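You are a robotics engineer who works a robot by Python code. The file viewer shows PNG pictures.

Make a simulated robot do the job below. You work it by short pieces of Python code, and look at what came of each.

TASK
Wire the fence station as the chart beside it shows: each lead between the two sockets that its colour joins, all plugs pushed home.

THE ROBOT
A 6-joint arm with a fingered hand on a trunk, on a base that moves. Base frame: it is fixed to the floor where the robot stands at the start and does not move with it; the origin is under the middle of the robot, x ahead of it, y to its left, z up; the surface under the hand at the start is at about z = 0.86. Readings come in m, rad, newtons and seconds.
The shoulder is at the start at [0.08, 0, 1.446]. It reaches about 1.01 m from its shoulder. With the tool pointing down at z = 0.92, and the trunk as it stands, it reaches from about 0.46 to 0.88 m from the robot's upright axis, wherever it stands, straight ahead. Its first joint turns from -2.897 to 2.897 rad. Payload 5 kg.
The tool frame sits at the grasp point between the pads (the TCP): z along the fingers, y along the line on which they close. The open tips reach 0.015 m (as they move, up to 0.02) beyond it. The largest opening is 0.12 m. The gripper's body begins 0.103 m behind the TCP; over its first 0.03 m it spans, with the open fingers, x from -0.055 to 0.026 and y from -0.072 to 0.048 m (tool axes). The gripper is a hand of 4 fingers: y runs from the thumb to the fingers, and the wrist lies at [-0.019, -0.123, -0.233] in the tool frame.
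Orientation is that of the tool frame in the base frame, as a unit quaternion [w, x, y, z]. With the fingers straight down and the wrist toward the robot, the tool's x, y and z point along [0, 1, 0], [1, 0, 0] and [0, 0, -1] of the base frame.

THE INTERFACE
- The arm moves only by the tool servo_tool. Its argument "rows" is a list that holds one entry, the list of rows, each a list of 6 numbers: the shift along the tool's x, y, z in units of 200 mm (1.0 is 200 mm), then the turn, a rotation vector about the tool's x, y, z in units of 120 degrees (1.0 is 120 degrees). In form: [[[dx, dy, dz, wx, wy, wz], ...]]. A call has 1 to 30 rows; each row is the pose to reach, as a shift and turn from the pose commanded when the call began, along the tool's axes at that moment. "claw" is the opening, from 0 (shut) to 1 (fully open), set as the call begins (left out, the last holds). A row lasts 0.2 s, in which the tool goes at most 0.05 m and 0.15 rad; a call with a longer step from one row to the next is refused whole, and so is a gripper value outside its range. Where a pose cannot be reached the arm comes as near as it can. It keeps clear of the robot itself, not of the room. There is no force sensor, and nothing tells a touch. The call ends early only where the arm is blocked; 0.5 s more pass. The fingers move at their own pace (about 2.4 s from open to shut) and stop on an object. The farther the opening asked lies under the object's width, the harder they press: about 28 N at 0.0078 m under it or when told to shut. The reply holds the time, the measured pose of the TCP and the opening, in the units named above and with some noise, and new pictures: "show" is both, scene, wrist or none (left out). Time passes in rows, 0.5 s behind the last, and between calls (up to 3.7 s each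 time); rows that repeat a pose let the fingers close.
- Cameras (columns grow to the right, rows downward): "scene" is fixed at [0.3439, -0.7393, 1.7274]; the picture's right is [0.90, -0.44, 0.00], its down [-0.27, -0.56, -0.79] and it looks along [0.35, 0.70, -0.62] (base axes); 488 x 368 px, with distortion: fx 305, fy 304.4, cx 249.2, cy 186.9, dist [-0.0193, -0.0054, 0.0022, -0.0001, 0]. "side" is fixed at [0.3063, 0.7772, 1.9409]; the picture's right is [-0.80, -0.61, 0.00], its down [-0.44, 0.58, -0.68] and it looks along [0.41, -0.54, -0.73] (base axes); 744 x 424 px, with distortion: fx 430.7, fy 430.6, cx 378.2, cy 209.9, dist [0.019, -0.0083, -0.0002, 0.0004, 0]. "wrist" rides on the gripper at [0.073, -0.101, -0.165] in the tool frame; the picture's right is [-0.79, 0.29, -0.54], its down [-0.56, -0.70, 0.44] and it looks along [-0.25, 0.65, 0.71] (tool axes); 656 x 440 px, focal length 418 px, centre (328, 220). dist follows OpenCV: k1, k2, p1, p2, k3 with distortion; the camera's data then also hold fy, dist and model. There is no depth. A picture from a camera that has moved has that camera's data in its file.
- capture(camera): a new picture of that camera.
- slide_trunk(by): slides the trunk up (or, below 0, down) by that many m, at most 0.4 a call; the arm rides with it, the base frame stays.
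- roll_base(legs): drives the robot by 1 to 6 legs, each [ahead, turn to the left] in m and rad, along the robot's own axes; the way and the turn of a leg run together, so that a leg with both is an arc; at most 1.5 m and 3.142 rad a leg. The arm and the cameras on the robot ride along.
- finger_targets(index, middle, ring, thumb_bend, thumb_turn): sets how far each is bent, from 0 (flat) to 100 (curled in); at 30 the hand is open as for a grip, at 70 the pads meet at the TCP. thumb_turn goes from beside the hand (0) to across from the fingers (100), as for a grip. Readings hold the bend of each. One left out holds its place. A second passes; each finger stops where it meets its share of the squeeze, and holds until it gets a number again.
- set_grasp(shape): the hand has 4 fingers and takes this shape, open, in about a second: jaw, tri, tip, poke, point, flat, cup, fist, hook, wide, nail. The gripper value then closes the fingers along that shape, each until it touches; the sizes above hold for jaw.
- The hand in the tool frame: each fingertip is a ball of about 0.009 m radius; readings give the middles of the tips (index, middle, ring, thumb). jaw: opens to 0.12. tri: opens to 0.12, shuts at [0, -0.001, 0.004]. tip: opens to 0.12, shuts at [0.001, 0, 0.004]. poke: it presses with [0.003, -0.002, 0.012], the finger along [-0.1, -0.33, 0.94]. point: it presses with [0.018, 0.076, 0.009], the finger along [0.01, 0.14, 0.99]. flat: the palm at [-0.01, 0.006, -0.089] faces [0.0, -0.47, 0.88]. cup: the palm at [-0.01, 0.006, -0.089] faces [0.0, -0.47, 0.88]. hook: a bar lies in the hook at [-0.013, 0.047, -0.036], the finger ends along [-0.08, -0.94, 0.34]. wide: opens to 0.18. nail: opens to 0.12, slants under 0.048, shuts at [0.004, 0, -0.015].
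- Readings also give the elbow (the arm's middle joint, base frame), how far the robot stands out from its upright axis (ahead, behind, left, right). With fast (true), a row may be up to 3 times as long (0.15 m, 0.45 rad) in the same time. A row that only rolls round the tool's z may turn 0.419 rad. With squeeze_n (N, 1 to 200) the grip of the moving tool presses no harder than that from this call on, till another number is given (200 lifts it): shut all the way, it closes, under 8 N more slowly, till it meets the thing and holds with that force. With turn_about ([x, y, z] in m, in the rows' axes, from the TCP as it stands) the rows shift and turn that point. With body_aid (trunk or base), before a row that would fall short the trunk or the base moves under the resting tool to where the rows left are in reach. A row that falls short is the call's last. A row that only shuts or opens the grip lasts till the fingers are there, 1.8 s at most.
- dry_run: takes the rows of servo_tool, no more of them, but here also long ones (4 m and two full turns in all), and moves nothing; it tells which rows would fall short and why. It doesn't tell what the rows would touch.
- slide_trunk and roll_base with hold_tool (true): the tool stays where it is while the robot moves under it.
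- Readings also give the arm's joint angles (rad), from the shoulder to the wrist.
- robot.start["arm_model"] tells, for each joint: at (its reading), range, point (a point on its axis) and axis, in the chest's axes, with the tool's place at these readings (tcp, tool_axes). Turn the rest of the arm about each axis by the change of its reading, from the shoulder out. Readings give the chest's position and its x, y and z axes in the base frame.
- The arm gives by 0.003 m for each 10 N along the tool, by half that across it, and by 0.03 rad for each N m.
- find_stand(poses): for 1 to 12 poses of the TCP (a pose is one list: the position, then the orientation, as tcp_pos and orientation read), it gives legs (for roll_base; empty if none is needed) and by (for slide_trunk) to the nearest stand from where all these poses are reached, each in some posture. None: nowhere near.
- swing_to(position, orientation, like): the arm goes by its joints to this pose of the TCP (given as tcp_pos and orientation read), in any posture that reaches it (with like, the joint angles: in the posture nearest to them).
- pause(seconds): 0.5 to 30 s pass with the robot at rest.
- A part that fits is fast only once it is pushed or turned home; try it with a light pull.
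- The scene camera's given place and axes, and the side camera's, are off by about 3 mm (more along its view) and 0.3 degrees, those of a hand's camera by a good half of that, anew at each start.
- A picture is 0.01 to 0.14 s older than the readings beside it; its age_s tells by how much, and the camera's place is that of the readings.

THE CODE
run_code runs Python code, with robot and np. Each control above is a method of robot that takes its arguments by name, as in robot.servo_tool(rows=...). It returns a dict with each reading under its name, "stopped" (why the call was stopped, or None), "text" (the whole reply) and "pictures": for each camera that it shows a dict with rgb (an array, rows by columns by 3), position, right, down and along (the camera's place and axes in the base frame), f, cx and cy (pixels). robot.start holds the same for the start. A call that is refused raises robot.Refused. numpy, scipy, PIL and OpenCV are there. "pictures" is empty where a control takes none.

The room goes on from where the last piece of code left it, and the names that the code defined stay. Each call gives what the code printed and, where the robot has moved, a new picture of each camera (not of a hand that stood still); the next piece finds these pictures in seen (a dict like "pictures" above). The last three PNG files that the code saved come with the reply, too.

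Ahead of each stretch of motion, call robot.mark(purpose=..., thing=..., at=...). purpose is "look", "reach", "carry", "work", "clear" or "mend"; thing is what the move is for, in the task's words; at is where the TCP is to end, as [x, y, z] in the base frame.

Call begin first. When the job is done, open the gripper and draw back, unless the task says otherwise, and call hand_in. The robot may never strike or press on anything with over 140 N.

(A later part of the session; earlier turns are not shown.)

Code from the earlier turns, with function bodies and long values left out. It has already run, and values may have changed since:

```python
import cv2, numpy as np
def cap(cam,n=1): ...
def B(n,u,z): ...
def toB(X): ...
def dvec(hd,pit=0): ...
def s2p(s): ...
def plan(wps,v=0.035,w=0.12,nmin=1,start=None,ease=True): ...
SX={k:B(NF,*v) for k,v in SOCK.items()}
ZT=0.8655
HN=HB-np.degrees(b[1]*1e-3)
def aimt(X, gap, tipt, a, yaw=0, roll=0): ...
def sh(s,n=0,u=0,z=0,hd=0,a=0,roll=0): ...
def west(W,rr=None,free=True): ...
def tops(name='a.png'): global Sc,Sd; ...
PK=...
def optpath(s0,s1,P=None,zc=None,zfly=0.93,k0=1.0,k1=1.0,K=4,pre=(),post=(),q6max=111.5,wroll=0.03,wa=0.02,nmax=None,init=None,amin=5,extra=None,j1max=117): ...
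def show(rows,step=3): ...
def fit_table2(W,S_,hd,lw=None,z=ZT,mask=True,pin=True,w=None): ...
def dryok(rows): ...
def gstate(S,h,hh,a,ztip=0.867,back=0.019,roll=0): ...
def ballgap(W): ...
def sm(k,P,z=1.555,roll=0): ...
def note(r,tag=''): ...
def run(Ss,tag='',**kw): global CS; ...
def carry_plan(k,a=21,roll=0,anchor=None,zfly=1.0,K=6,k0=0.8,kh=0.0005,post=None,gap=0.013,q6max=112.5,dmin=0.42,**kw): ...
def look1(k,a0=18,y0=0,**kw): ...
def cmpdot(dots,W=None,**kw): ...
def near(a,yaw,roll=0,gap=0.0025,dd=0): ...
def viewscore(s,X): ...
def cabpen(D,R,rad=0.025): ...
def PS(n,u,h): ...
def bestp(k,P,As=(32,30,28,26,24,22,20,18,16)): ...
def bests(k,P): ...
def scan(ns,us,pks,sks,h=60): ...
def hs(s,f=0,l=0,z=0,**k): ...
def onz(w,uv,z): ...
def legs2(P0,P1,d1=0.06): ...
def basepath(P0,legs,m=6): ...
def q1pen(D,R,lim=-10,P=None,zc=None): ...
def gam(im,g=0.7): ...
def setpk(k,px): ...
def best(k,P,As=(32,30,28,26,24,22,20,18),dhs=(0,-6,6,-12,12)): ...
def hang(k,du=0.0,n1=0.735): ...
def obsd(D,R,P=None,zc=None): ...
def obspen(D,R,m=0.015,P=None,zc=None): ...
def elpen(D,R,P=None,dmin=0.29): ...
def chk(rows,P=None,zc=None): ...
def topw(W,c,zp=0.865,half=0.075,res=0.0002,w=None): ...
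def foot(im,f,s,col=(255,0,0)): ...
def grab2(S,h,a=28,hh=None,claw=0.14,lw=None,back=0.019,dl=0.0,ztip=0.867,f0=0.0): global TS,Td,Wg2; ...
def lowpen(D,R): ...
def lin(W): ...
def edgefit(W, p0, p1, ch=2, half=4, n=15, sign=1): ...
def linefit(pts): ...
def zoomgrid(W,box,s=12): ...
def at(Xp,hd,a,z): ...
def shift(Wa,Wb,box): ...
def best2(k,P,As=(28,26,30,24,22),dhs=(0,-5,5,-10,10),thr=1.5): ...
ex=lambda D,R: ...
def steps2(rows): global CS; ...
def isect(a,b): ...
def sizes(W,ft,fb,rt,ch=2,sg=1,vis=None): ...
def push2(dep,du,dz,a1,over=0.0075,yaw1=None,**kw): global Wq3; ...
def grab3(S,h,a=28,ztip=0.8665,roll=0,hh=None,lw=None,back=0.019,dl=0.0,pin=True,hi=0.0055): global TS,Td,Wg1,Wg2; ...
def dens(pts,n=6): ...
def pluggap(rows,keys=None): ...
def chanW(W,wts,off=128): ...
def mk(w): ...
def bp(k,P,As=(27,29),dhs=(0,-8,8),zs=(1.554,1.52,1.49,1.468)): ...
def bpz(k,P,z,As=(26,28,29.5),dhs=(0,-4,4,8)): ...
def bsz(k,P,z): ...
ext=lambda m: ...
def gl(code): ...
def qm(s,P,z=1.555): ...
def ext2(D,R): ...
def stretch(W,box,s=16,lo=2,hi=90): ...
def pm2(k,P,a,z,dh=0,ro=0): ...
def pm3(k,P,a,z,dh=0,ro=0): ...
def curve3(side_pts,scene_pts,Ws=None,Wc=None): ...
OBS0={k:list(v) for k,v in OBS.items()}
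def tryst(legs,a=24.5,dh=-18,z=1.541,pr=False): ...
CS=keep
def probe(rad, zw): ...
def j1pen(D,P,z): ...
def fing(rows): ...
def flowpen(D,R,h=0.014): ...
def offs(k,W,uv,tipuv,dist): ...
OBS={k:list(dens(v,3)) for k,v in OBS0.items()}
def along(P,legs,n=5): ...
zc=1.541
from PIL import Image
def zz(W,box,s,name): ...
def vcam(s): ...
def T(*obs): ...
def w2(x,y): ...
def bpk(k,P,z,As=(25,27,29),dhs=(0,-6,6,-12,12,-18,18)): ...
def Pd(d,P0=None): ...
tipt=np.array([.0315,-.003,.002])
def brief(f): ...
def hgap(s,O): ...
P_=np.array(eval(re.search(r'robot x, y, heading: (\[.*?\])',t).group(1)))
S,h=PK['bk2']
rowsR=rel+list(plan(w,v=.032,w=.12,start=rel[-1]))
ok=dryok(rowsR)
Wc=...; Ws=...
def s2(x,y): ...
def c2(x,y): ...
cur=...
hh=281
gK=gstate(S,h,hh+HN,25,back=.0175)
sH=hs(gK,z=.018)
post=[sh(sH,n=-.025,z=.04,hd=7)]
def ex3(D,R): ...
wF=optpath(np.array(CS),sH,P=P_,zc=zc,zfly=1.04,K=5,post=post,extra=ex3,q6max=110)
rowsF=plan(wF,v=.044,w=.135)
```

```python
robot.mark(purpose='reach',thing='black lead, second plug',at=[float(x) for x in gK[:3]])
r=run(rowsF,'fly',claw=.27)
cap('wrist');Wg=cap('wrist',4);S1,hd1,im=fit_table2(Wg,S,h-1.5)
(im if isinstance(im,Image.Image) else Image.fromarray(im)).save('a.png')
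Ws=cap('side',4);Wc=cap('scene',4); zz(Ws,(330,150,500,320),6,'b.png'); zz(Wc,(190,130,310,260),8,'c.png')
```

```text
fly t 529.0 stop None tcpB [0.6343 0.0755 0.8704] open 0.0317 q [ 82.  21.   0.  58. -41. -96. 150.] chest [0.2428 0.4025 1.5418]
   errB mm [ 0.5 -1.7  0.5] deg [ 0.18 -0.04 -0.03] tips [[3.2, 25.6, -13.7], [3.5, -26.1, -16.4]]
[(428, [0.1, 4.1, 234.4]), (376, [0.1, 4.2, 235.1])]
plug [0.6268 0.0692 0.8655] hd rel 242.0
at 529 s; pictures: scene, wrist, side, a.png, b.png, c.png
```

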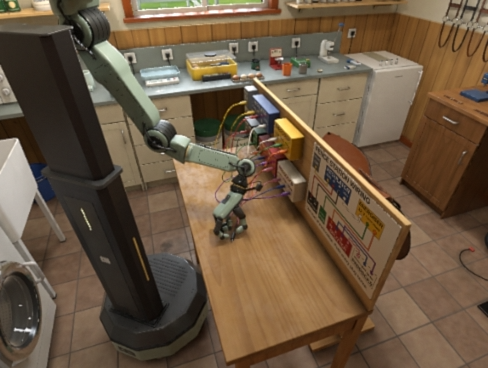

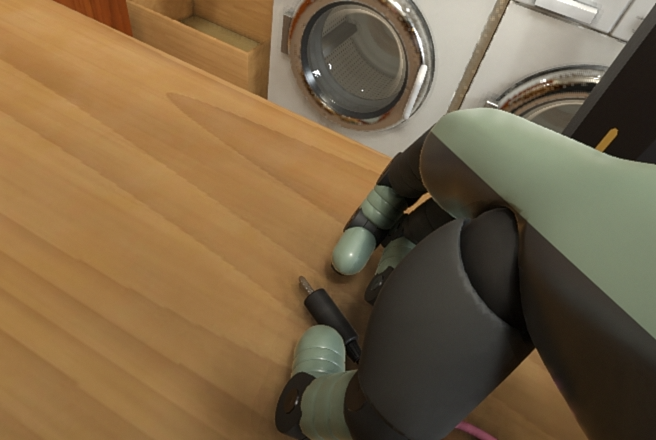

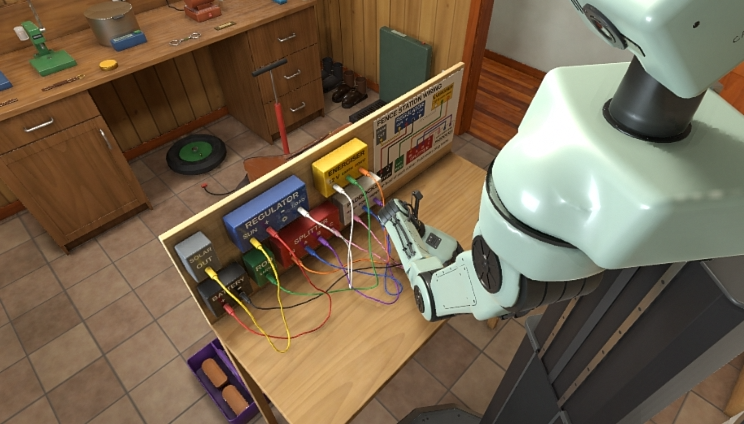

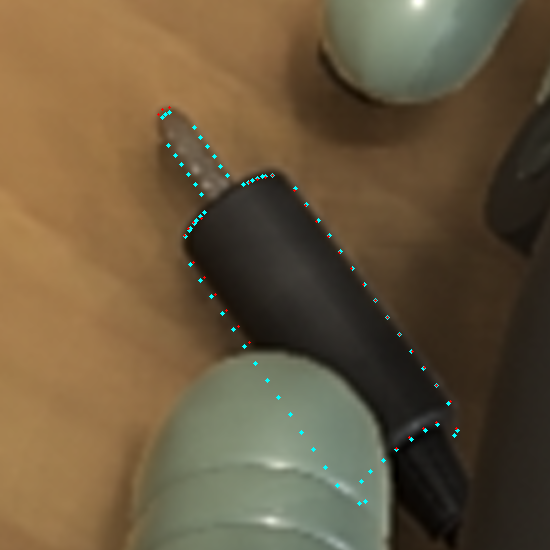

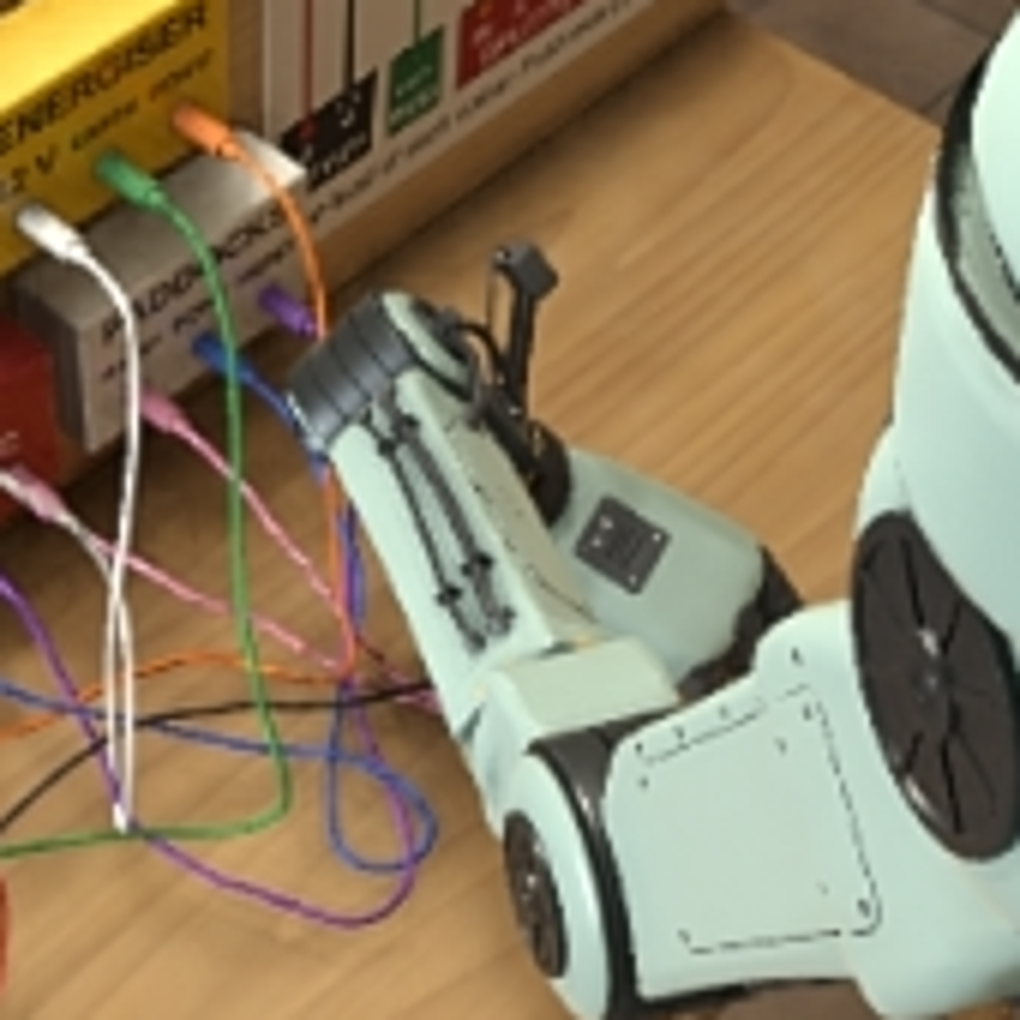

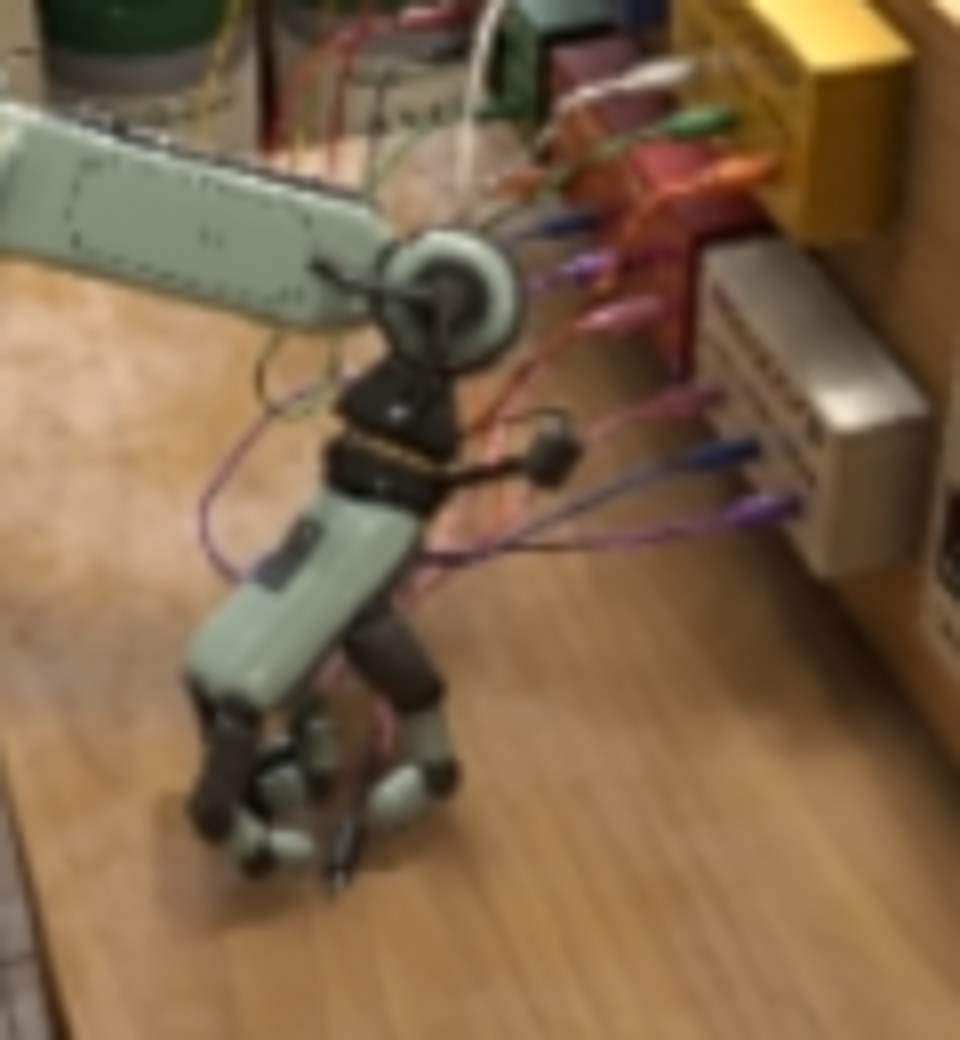

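```python
hh=278+HN-360
h_=hd1-360 if hd1>180 else hd1
print(h_,hh,CS[3])
out=grab3(S1,h_,a=25,hh=hh,back=.017)
W=cap('wrist',3); zz(W,(240,220,420,400),5,'a.png')
```

```text
-125.59856859346803 -89.55238522884684 -86.55238522884684
rows 4 joint margin 16.6(row 3) hand 177 cam 153 wrist 146 | over table hand 30 cam 173 q [ 82.  21.   0.  51. -40. -95. 151.] [ 82.  23.   0.  57. -39. -94. 155.]
down t 529.9 stop None tcpB [0.6349 0.0787 0.8549] open 0.0326 q [ 82.  24.   0.  51. -40. -94. 155.] chest [0.2425 0.4026 1.5419]
   errB mm [ 2.1 -1.7  3.5] deg [-0.24 -0.01  0.04] tips [[3.2, 25.3, -15.3], [3.5, -26.1, -16.4]]
close5 t 530.6 stop None tcpB [0.6342 0.0791 0.8556] open 0.0237 q [ 82.  24.   0.  51. -39. -94. 155.] chest [0.2428 0.4026 1.5417]
   errB mm [ 1.3 -1.4  4.2] deg [-0.07 -0.14  0.08] tips [[3.9, 19.1, -15.4], [4.2, -20.7, -17.5]]
[73.0, 93.0, 95.0, 48.0, 100.0]
[(403, [-0.2, -0.1, -123.7]), (386, [-0.2, -0.0, -123.8])]
plug [0.6266 0.0691 0.8655] hd rel -116.1
S [14.0501 10.3734 -5.1641] M [  0.5434   0.2723 -11.4519] [24.9636 34.1369] tcp z 0.8548891476013835 PP z 0.8700071278773914
at 531 s; pictures: scene, wrist, side, g.png, a.png
```

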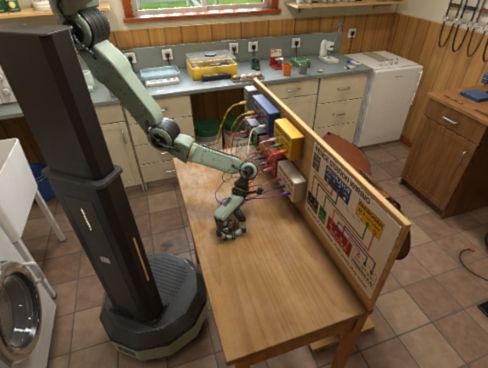

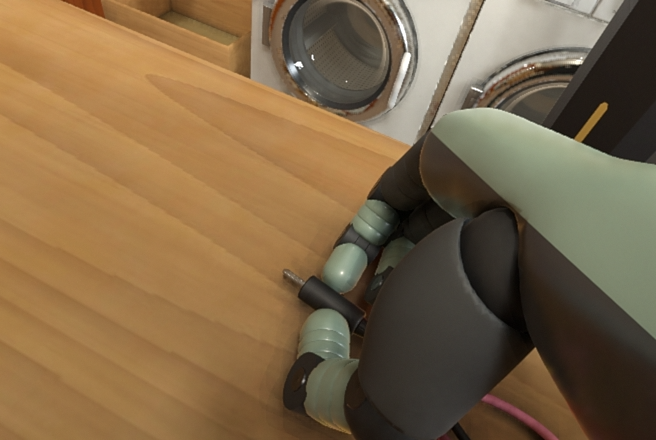

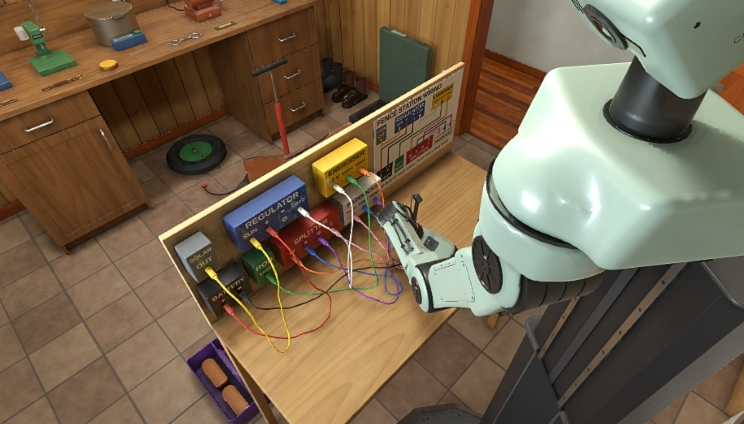

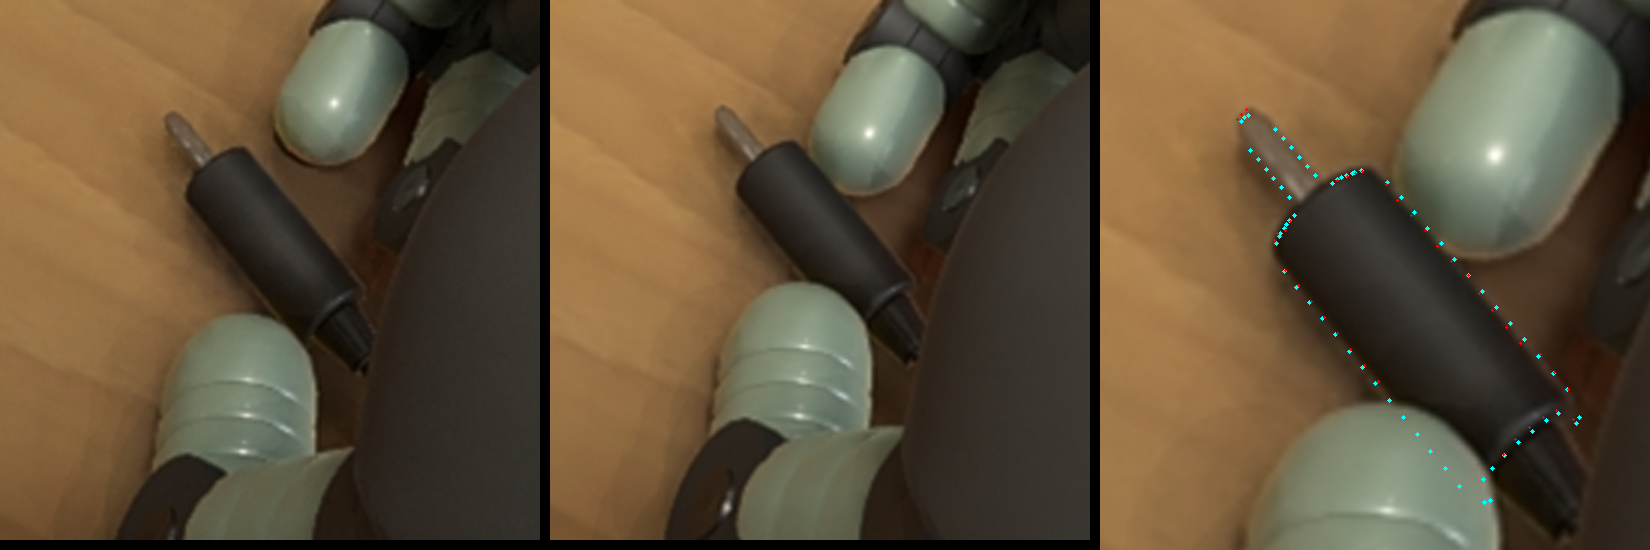

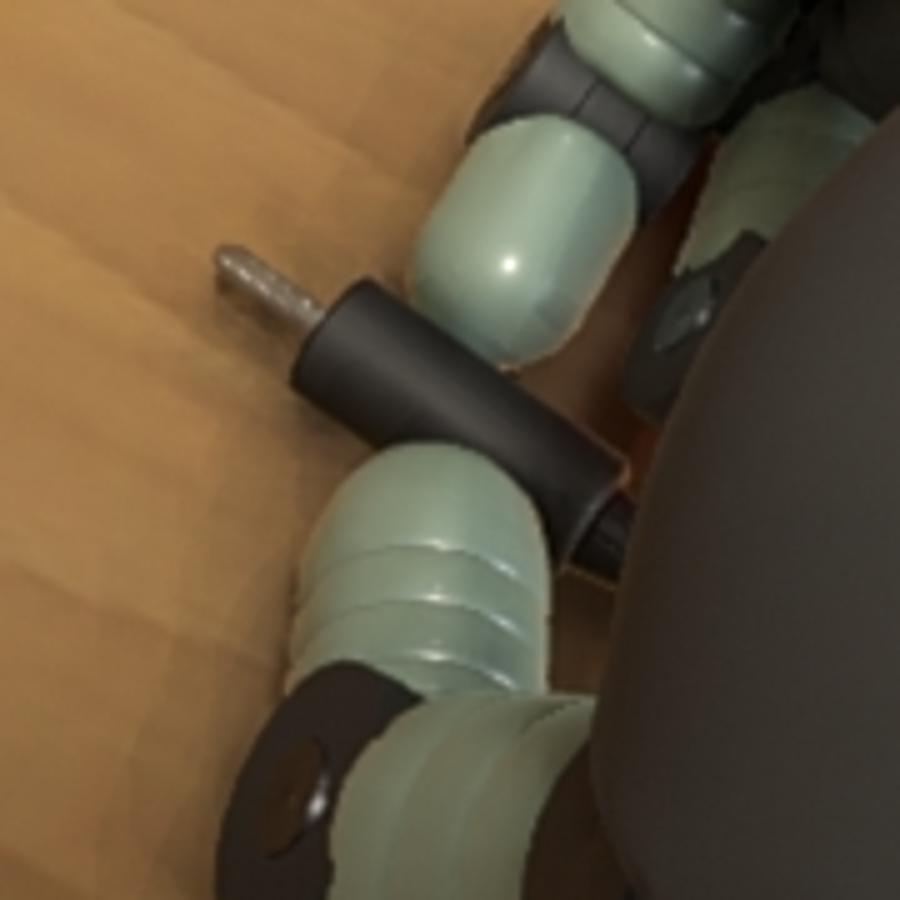

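```python
W=cap('wrist',4); zz(W,(240,220,420,400),5,'a.png')
w=west(W)
S2,h2,im=fit_table2(W,B(.632,.068,ZT),-100+HN+0)
(im if isinstance(im,Image.Image) else Image.fromarray(im)).save('b.png')
TS_=w['Rt'].T@(S2-w['tcp']); Td_=w['Rt'].T@dvec(h2); print(TS_*1e3,np.degrees([np.arctan2(Td_[2],Td_[0]),np.arcsin(Td_[1])]))
```

```text
[(448, [1.2, 1.1, -108.9]), (437, [1.2, 1.1, -108.5])]
plug [0.6331 0.0693 0.8655] hd rel -101.4
[14.6444  3.8115 -4.8645] [24.9778 19.3711]
at 531 s; pictures: a.png, b.png
```

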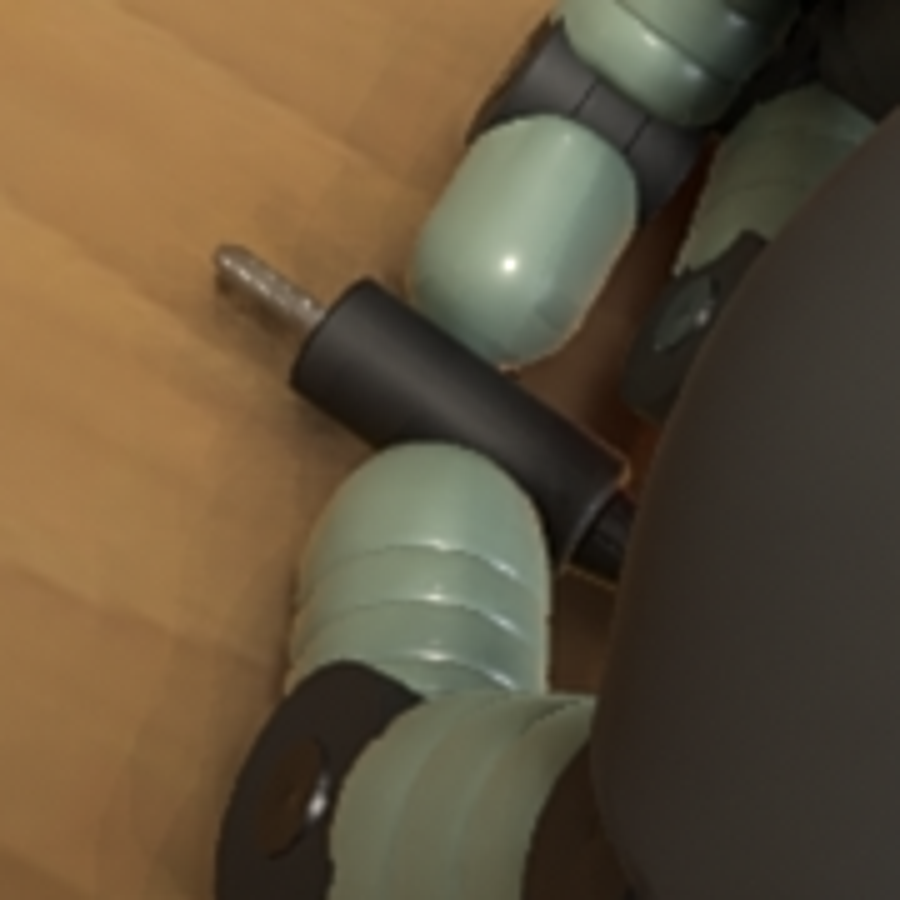

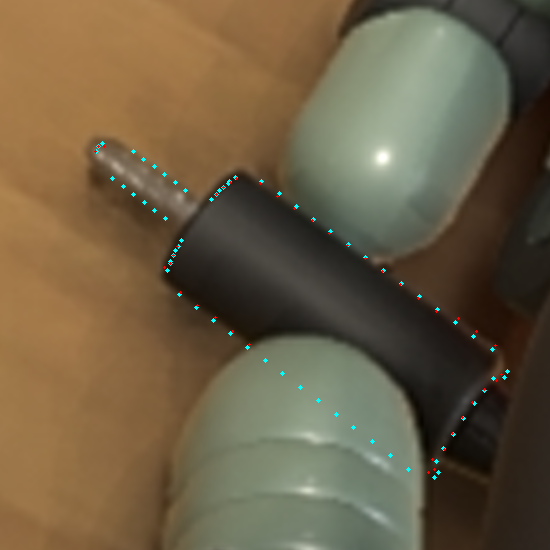

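```python
s0=np.array(CS)
dv=dvec(h2)
s1=s0.copy(); s1[:3]-=dv*.0062; s1[:3]+=dvec(h2+90)*.0006; s1[3]-=2
up=np.array([0,0,.005,0,0,0])
rows=[s0+up*.4,s0+up,(s0+s1)/2+up*1.1,s1+up*.7,s1+up*.15]
robot.mark(purpose='reach',thing='black lead, second plug',at=[float(x) for x in s1[:3]])
r=run(rows,'shift',claw=.19,squeeze_n=200)
W=cap('wrist',4); zz(W,(240,220,420,400),5,'a.png')
w=west(W)
S2,h2,im=fit_table2(W,S2,h2-3)
(im if isinstance(im,Image.Image) else Image.fromarray(im)).save('b.png')
TS_=w['Rt'].T@(S2-w['tcp']); Td_=w['Rt'].T@dvec(h2); print(TS_*1e3,'M',(TS_-.018*Td_)*1e3,np.degrees([np.arctan2(Td_[2],Td_[0]),np.arcsin(Td_[1])]))
```

```text
shift t 532.5 stop None tcpB [0.6364 0.0865 0.8548] open 0.0232 q [ 81.  24.   0.  50. -39. -95. 157.] chest [0.2426 0.4027 1.5418]
   errB mm [1.7 0.  2.7] deg [-0.06 -0.21  0.27] tips [[4.7, 20.4, -14.9], [3.0, -22.5, -17.4]]
[(472, [-2.3, 1.3, -113.2]), (469, [-2.3, 1.3, -113.2])]
plug [0.6306 0.0703 0.8655] hd rel -105.6
[19.1627  7.721  -2.8815] M [ 4.0125  1.0242 -9.926 ] [24.9373 21.8417]
at 533 s; pictures: scene, wrist, side, a.png, b.png
```

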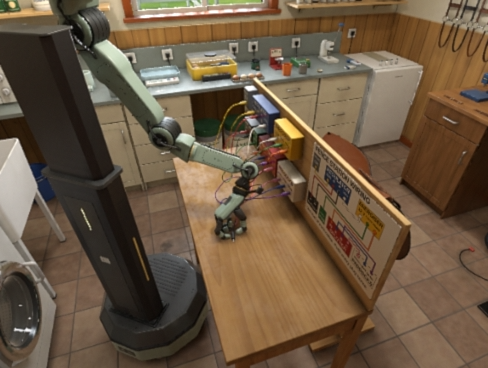

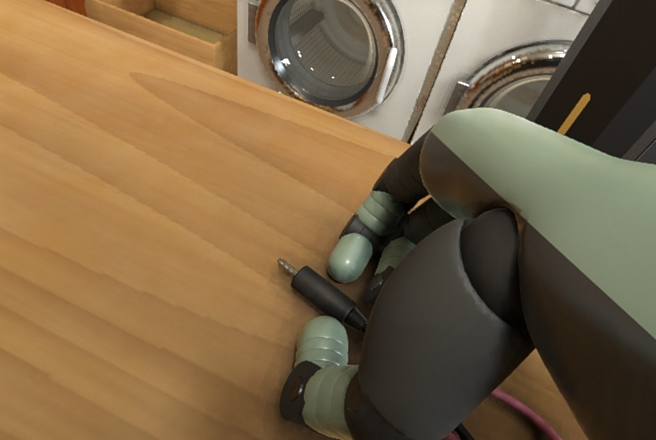

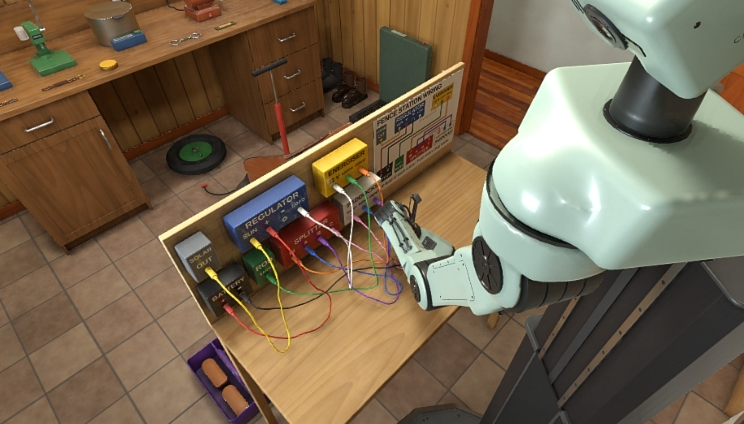

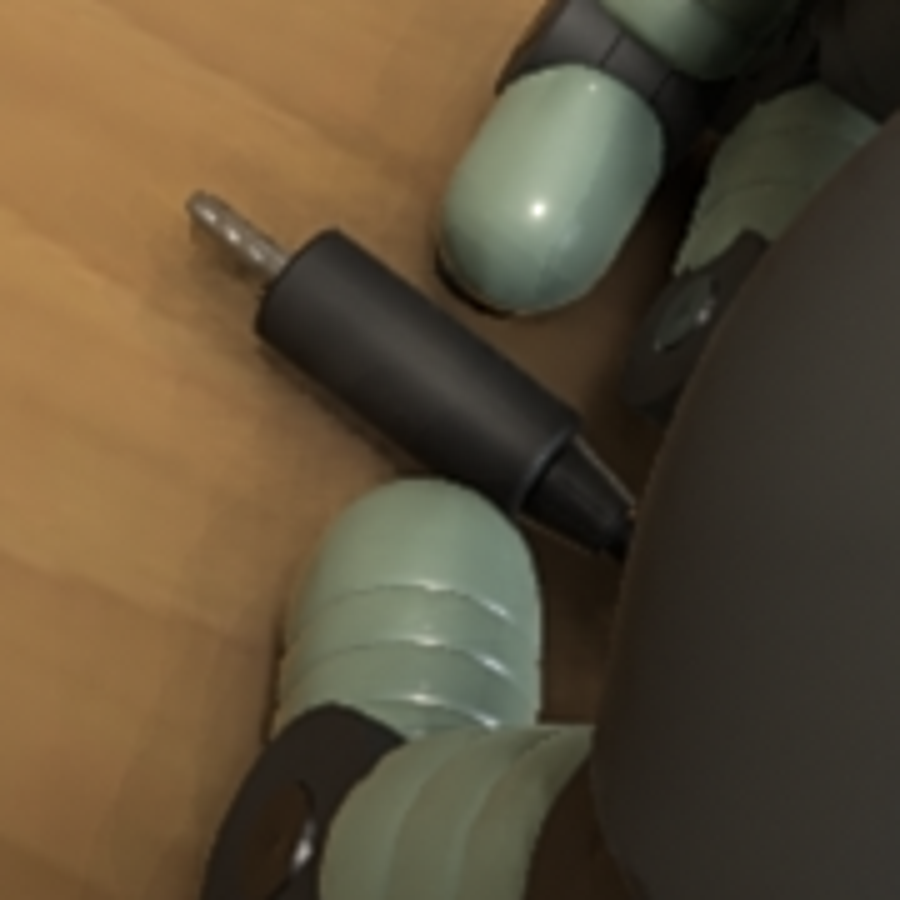

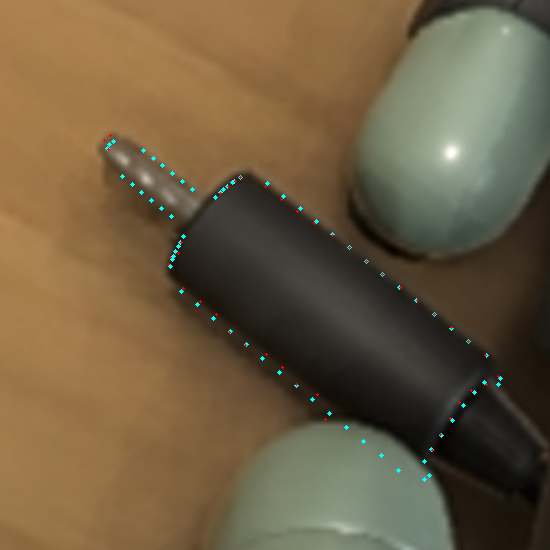

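```python
s2_=s1.copy(); s2_[2]-=.0002
r=run([s2_,s2_],'close',claw=0,squeeze_n=10)
W=cap('wrist');W=cap('wrist',4); zz(W,(240,220,420,400),5,'a.png')
w=west(W)
S2,h2,im=fit_table2(W,S2+dvec(h2+90)*.004,h2+10)
(im if isinstance(im,Image.Image) else Image.fromarray(im)).save('b.png')
TS_=w['Rt'].T@(S2-w['tcp']); Td_=w['Rt'].T@dvec(h2); print(TS_*1e3,'M',(TS_-.018*Td_)*1e3,np.degrees([np.arctan2(Td_[2],Td_[0]),np.arcsin(Td_[1])]))
```

```text
close t 533.4 stop None tcpB [0.6363 0.0866 0.8545] open 0.0126 q [ 81.  24.   0.  50. -39. -95. 157.] chest [0.2407 0.4041 1.5416]
   errB mm [1.6 0.1 3.3] deg [-0.04 -0.23  0.19] tips [[5.0, 12.9, -14.7], [3.4, -18.0, -17.0]]
[(425, [-0.4, 1.9, -108.9]), (420, [-0.5, 1.9, -109.0])]
plug [0.6338 0.0711 0.8655] hd rel -101.3
[19.4247  4.2821 -3.6236] M [  3.8606  -1.1421 -10.8579] [24.9292 17.5385]
at 533 s; pictures: scene, wrist, side, a.png, b.png
```

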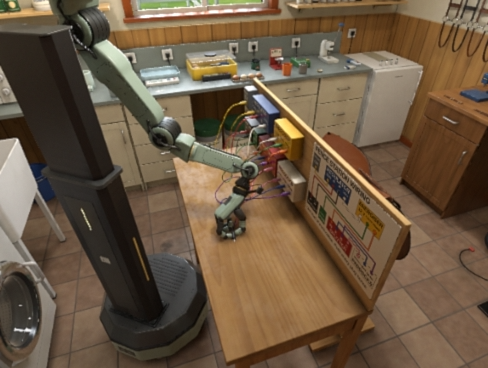

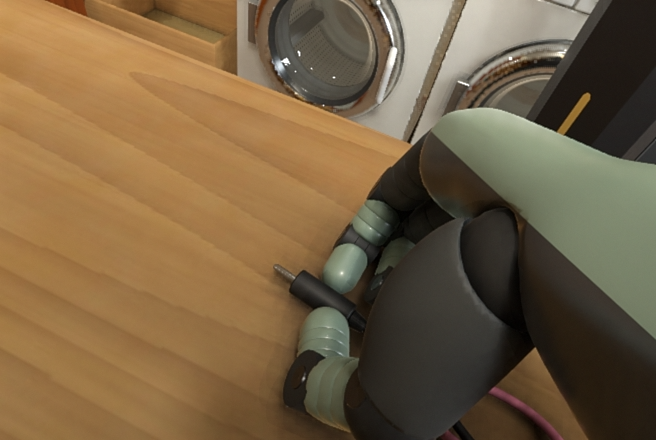

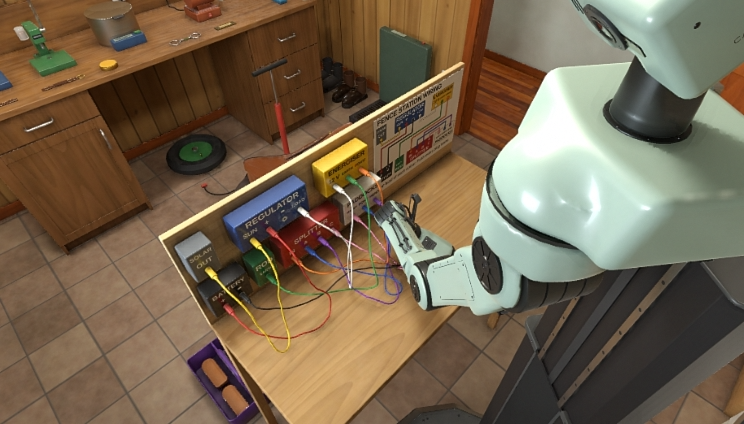

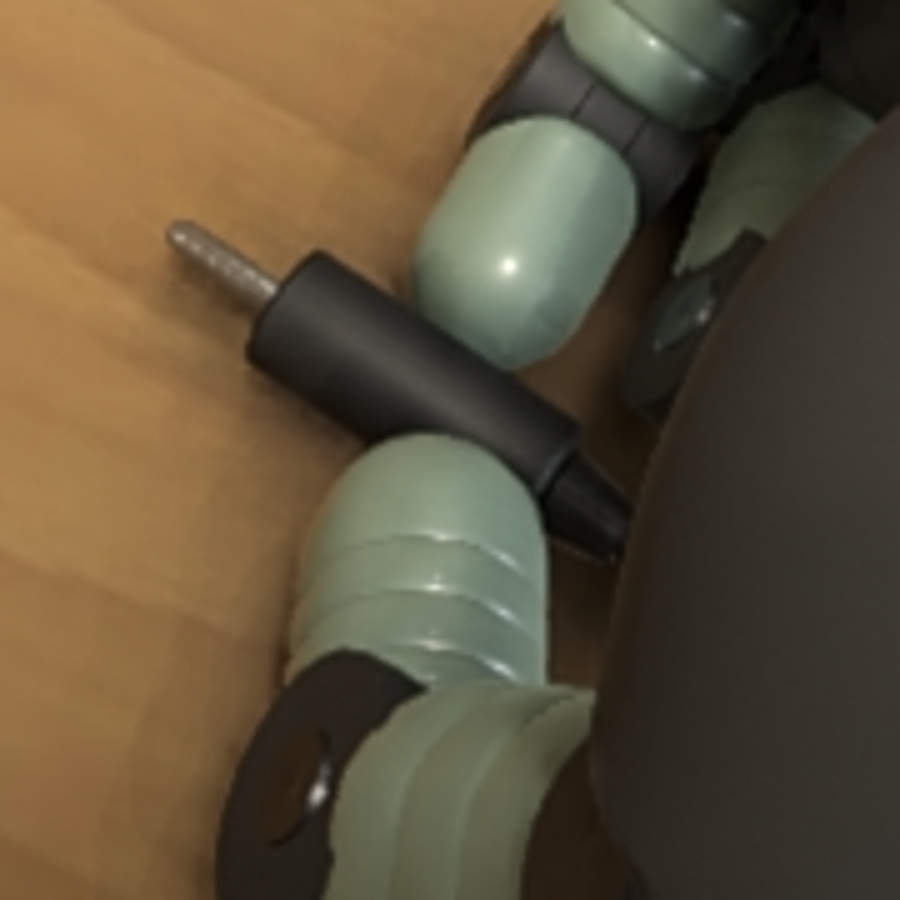

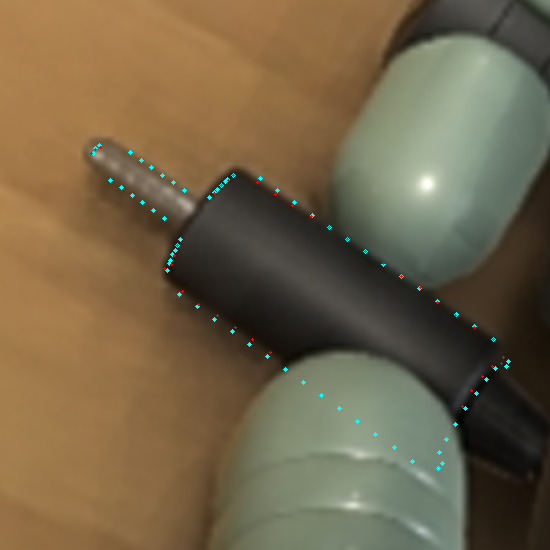

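```python
s0=np.array(CS)
pre=[sh(s0,z=.003),sh(s0,z=.005),sh(s0,z=.009,u=.002),sh(s0,z=.018,u=.006,n=-.002)]
robot.mark(purpose='carry',thing='black lead, second plug',at=[float(x) for x in aimt(SX['R-'],.012,tipt,22,0,4)[:3]])
r=run(pre,'lift',claw=0,squeeze_n=25)
W=cap('wrist');W=cap('wrist',4); zz(W,(240,220,420,400),5,'a.png')
```

```text
lift t 534.7 stop None tcpB [0.6347 0.0915 0.8701] open 0.0061 q [ 81.  22.   0.  56. -39. -99. 155.] chest [0.2411 0.4038 1.5415]
   errB mm [ 2.  -0.9  0.9] deg [ 0.12 -0.21  0.19] tips [[5.2, 10.5, -15.5], [2.2, -13.7, -16.8]]
at 535 s; pictures: scene, wrist, side, a.png
```

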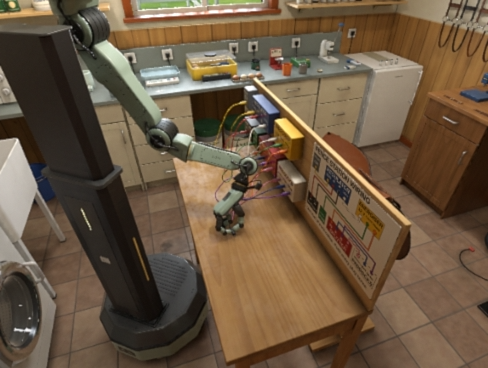

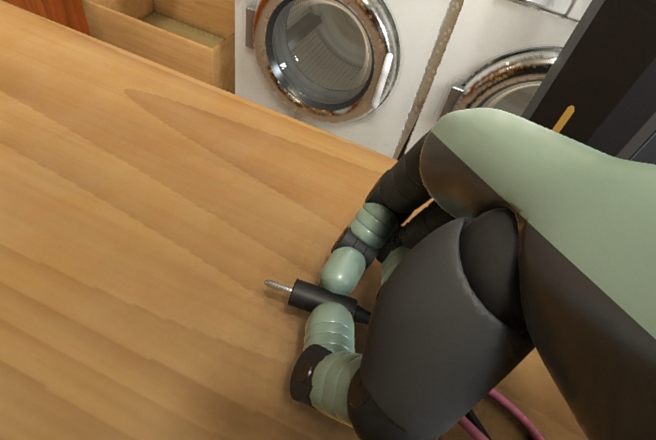

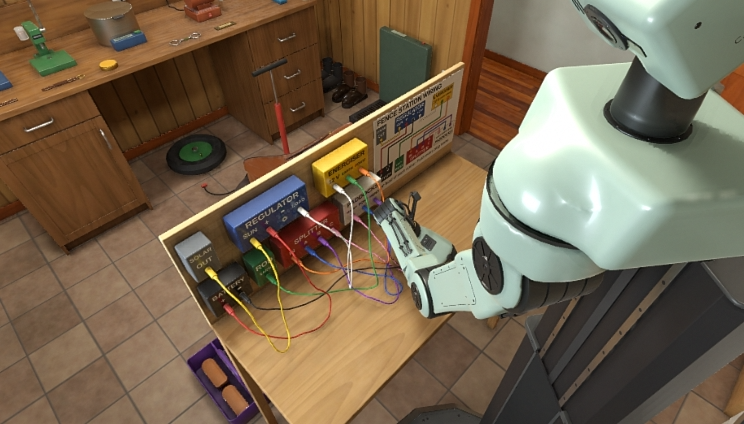

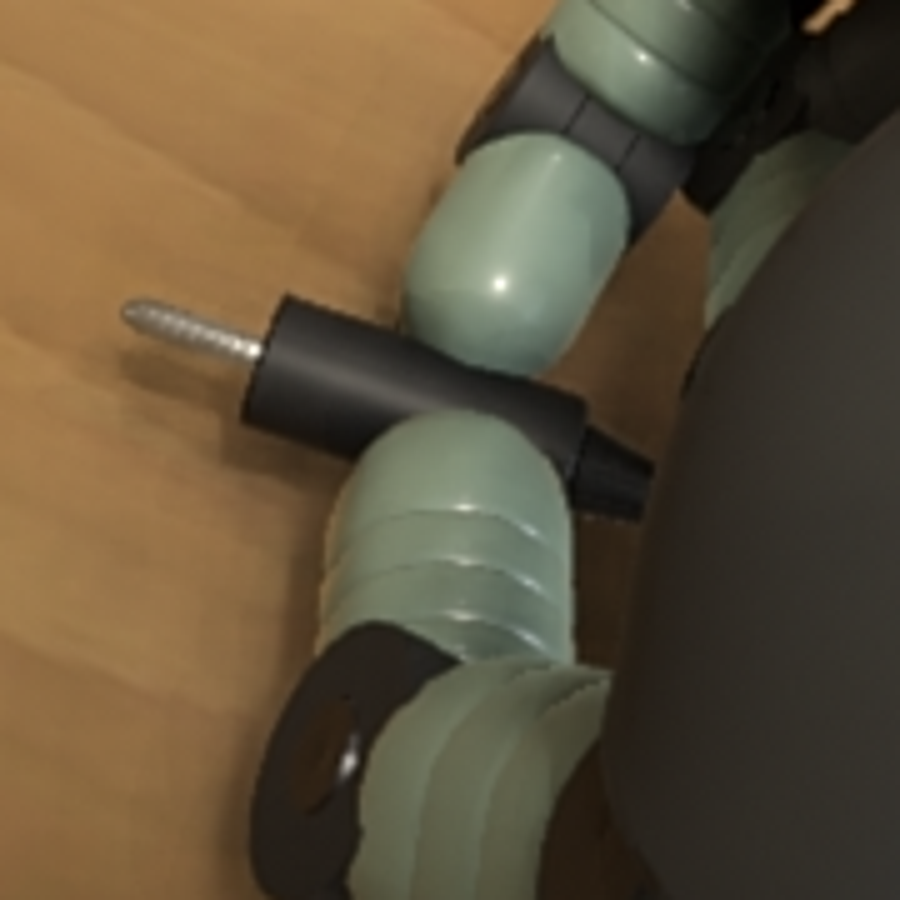

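```python
s0=np.array(CS)
for ro in (0,4,8):
  for a in (19,22,25):
    s=aimt(SX['R-'],.012,tipt,a,0,ro); s2_=aimt(SX['R-'],-.019,tipt,a+3,0,ro)
    print(ro,a,np.round(qm(s,P_,zc)[0],1),np.round(qm(s2_,P_,zc)[0],1),np.round(qm(s,P_,zc)[1]))
sE=aimt(SX['R-'],.012,tipt,22,0,4)
Bm_=B(.845,.625,.969)
def ex4(D,R):
    rear=D[:,:3]+R@np.array([-.06,0,-.04])
    return np.r_[obspen(D,R,.04,P_,zc),elpen(D,R,P_),np.maximum(np.linalg.norm(rear-Bm_,axis=1)-.525,0)*200]
OBSb=dict(OBS); OBS.pop('bk',None)
wC=optpath(s0,sE,P=P_,zc=zc,zfly=1.05,K=5,pre=[sh(s0,n=-.02,u=.025,z=.04,hd=7)],post=[sh(sE,n=-.04,z=.002)],extra=ex4,q6max=111)
rowsC=plan(wC,v=.036,w=.12); print(len(rowsC),steps2(rowsC)); chk(rowsC,P_,zc); show(rowsC,2); print(pluggap(rowsC))
print([round(float(np.linalg.norm(s2p(s)[0]+s2p(s)[1]@np.array([-.06,0,-.04])-Bm_)),3) for s in [s0]+list(rowsC)])
```

```text
0 19 4.7 9.2 [  39.   20.    0.  106.  -44. -110.   89.]
0 22 7.1 11.7 [  38.   18.    0.  107.  -44. -108.   91.]
0 25 9.7 14.3 [  38.   16.    0.  108.  -44. -105.   94.]
4 19 3.7 8.3 [  40.   20.    0.  107.  -39. -111.   89.]
4 22 6.2 10.8 [  40.   18.    0.  108.  -39. -109.   92.]
4 25 8.8 13.4 [  40.   16.    0.  110.  -40. -106.   94.]
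8 19 2.8 7.4 [  42.   20.    0.  108.  -35. -112.   90.]
8 22 5.3 9.9 [  42.   18.    0.  110.  -35. -110.   92.]
8 25 7.9 12.6 [  41.   16.    0.  111.  -35. -107.   94.]
21 [0.0342 0.1139]
rows 21 joint margin 4.0(row 17) hand 33 cam 110 wrist 157 | over table hand 63 cam 206 q [  37.   -2.    0.   66.  -47. -111.   91.] [  89.   18.    0.  121.  -25. -101.  150.]
cord gap mm [-8, 26, 65, 100, 133, 141, 141, 137, 115, 93, 70, 48, 43, 40, 41, 41, 43, 39, 24, 17, 12]
margins [14, 12, 13, 14, 14, 13, 10, 8, 6, 5, 4, 4, 4, 4, 4, 4, 4, 4, 4, 5, 6] steps [0.034 0.114]
    [0.625 0.101 0.884] [-81.  25.   0.]
    [0.603 0.121 0.921] [-70.  21.   6.]
    [0.59  0.131 0.941] [-61.  17.  14.]
    [0.59  0.161 0.987] [-49.  16.  15.]
    [0.615 0.205 1.03 ] [-41.  18.   9.]
    [0.66  0.252 1.05 ] [-34.  21.   5.]
    [0.705 0.303 1.061] [-28.  23.   2.]
    [0.739 0.361 1.072] [-20.  25.   0.]
    [0.759 0.423 1.09 ] [-11.  26.   1.]
    [0.807 0.453 1.117] [-1. 23.  4.]
    [0.845 0.455 1.119] [ 0. 22.  4.]
    [0.845 0.455 1.119] [ 0. 22.  4.]
[160, 159, 162, 168, 173, 175, 162, 147, 128, 109, 83, 51, 30, 39, 32, 22, 38, 49, 47, 47, 47]
[0.519, 0.514, 0.511, 0.514, 0.52, 0.525, 0.525, 0.516, 0.5, 0.478, 0.452, 0.424, 0.396, 0.368, 0.341, 0.316, 0.294, 0.276, 0.264, 0.259, 0.252, 0.248]
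at 535 s; pictures: none, as the robot has not moved
```

```python
Oall=np.array(sum([list(map(list,v)) for k,v in OBS.items() if k in('gr2','wh','wh2','or')],[]))
def ex5(D,R):
    tip=D[:,:3]+R@np.array([.03,0,0]); c=D[:,:3]+R@np.array([0,.03,-.02])
    far=np.clip(np.linalg.norm(D[:,:3]-sE[:3],axis=1)/.1,0,1)
    d1=np.linalg.norm(tip[:,None]-Oall[None],axis=2).min(1); d2=np.linalg.norm(c[:,None]-Oall[None],axis=2).min(1)
    return np.r_[ex4(D,R),np.maximum(.07*far-d1,0)*300,np.maximum(.07*far-d2,0)*300]
wC=optpath(s0,sE,P=P_,zc=zc,zfly=1.07,K=5,pre=[sh(s0,n=-.02,u=.025,z=.04,hd=7)],post=[sh(sE,n=-.04,z=.003,a=3)],extra=ex5,q6max=110,wa=.008,wroll=.02,kh=.0002)
rowsC=plan(wC,v=.036,w=.12); print(len(rowsC),steps2(rowsC)); chk(rowsC,P_,zc); show(rowsC,2); print(pluggap(rowsC)); print(dryok(rowsC))
```

```text
21 [0.0356 0.1187]
rows 21 joint margin 4.9(row 15) hand 33 cam 110 wrist 157 | over table hand 64 cam 207 q [  35.   -5.    0.   66.  -46. -110.   92.] [  90.   18.    0.  132.  -22. -101.  150.]
cord gap mm [-7, 29, 68, 103, 134, 135, 126, 118, 103, 93, 83, 84, 91, 97, 107, 98, 76, 48, 26, 17, 12]
margins [14, 12, 13, 14, 14, 13, 10, 8, 6, 5, 5, 5, 5, 5, 5, 5, 5, 5, 6, 6, 6] steps [0.036 0.119]
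    [0.625 0.102 0.885] [-81.  25.   0.]
    [0.606 0.118 0.921] [-70.  21.   7.]
    [0.599 0.124 0.941] [-62.  16.  16.]
    [0.607 0.16  0.98 ] [-50.  14.  18.]
    [0.627 0.213 1.022] [-39.  17.  13.]
    [0.646 0.27  1.061] [-29.  22.   8.]
    [0.666 0.333 1.087] [-19.  26.   5.]
    [0.689 0.397 1.107] [-10.  29.   3.]
    [0.735 0.447 1.12 ] [-3. 29.  3.]
    [0.805 0.454 1.121] [ 0. 25.  4.]
    [0.845 0.455 1.119] [ 0. 22.  4.]
    [0.845 0.455 1.119] [ 0. 22.  4.]
[160, 159, 162, 168, 171, 168, 149, 127, 112, 107, 85, 75, 81, 96, 90, 87, 74, 55, 48, 47, 47]
True
at 535 s; pictures: scene, wrist, side
```

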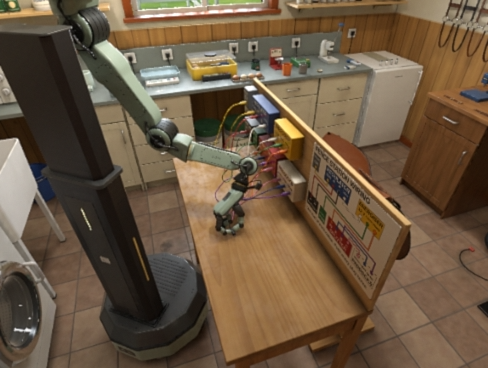

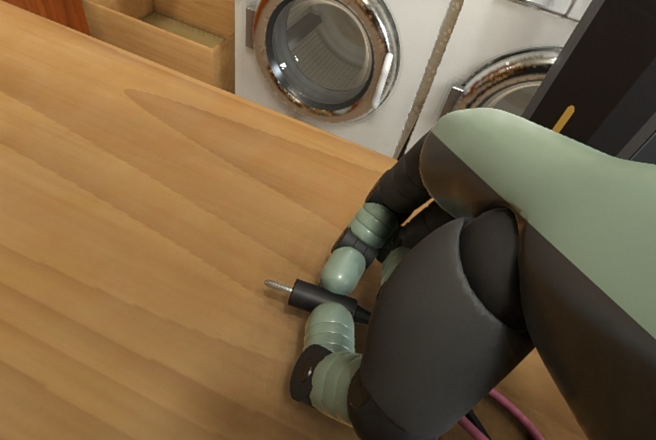

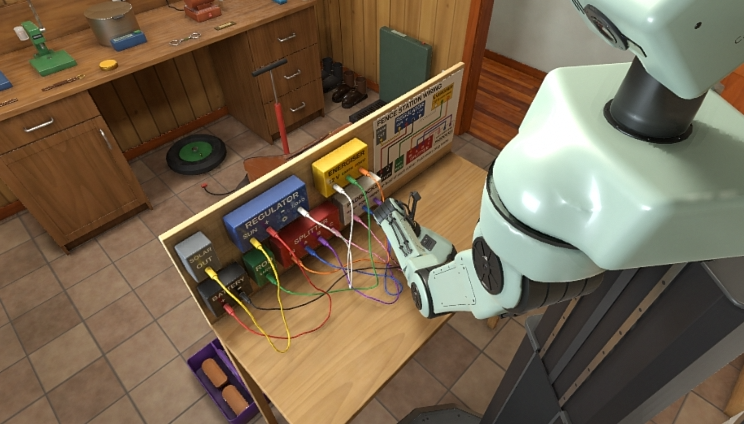

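```python
robot.mark(purpose='carry',thing='black lead, second plug',at=[float(x) for x in sE[:3]])
r=run(list(rowsC[:16]),'carry',claw=0,squeeze_n=25)
Ws=cap('side',6);Wc=cap('scene',6); zz(Ws,(280,150,480,330),6,'b.png'); zz(Wc,(190,100,310,240),8,'c.png')
W=cap('wrist',3); zz(W,(240,220,420,400),4,'a.png')
```

```text
carry t 538.6 stop None tcpB [0.7041 0.4224 1.1162] open 0.0038 q [  36.   -3.    0.  132.  -46. -110.   99.] chest [0.2426 0.4022 1.541 ]
   errB mm [-1.8 -5.1  1.2] deg [ 0.14  0.05 -0.02] tips [[6.0, 10.0, -13.8], [4.2, -13.8, -16.8]]
at 539 s; pictures: scene, wrist, side, b.png, c.png, a.png
```

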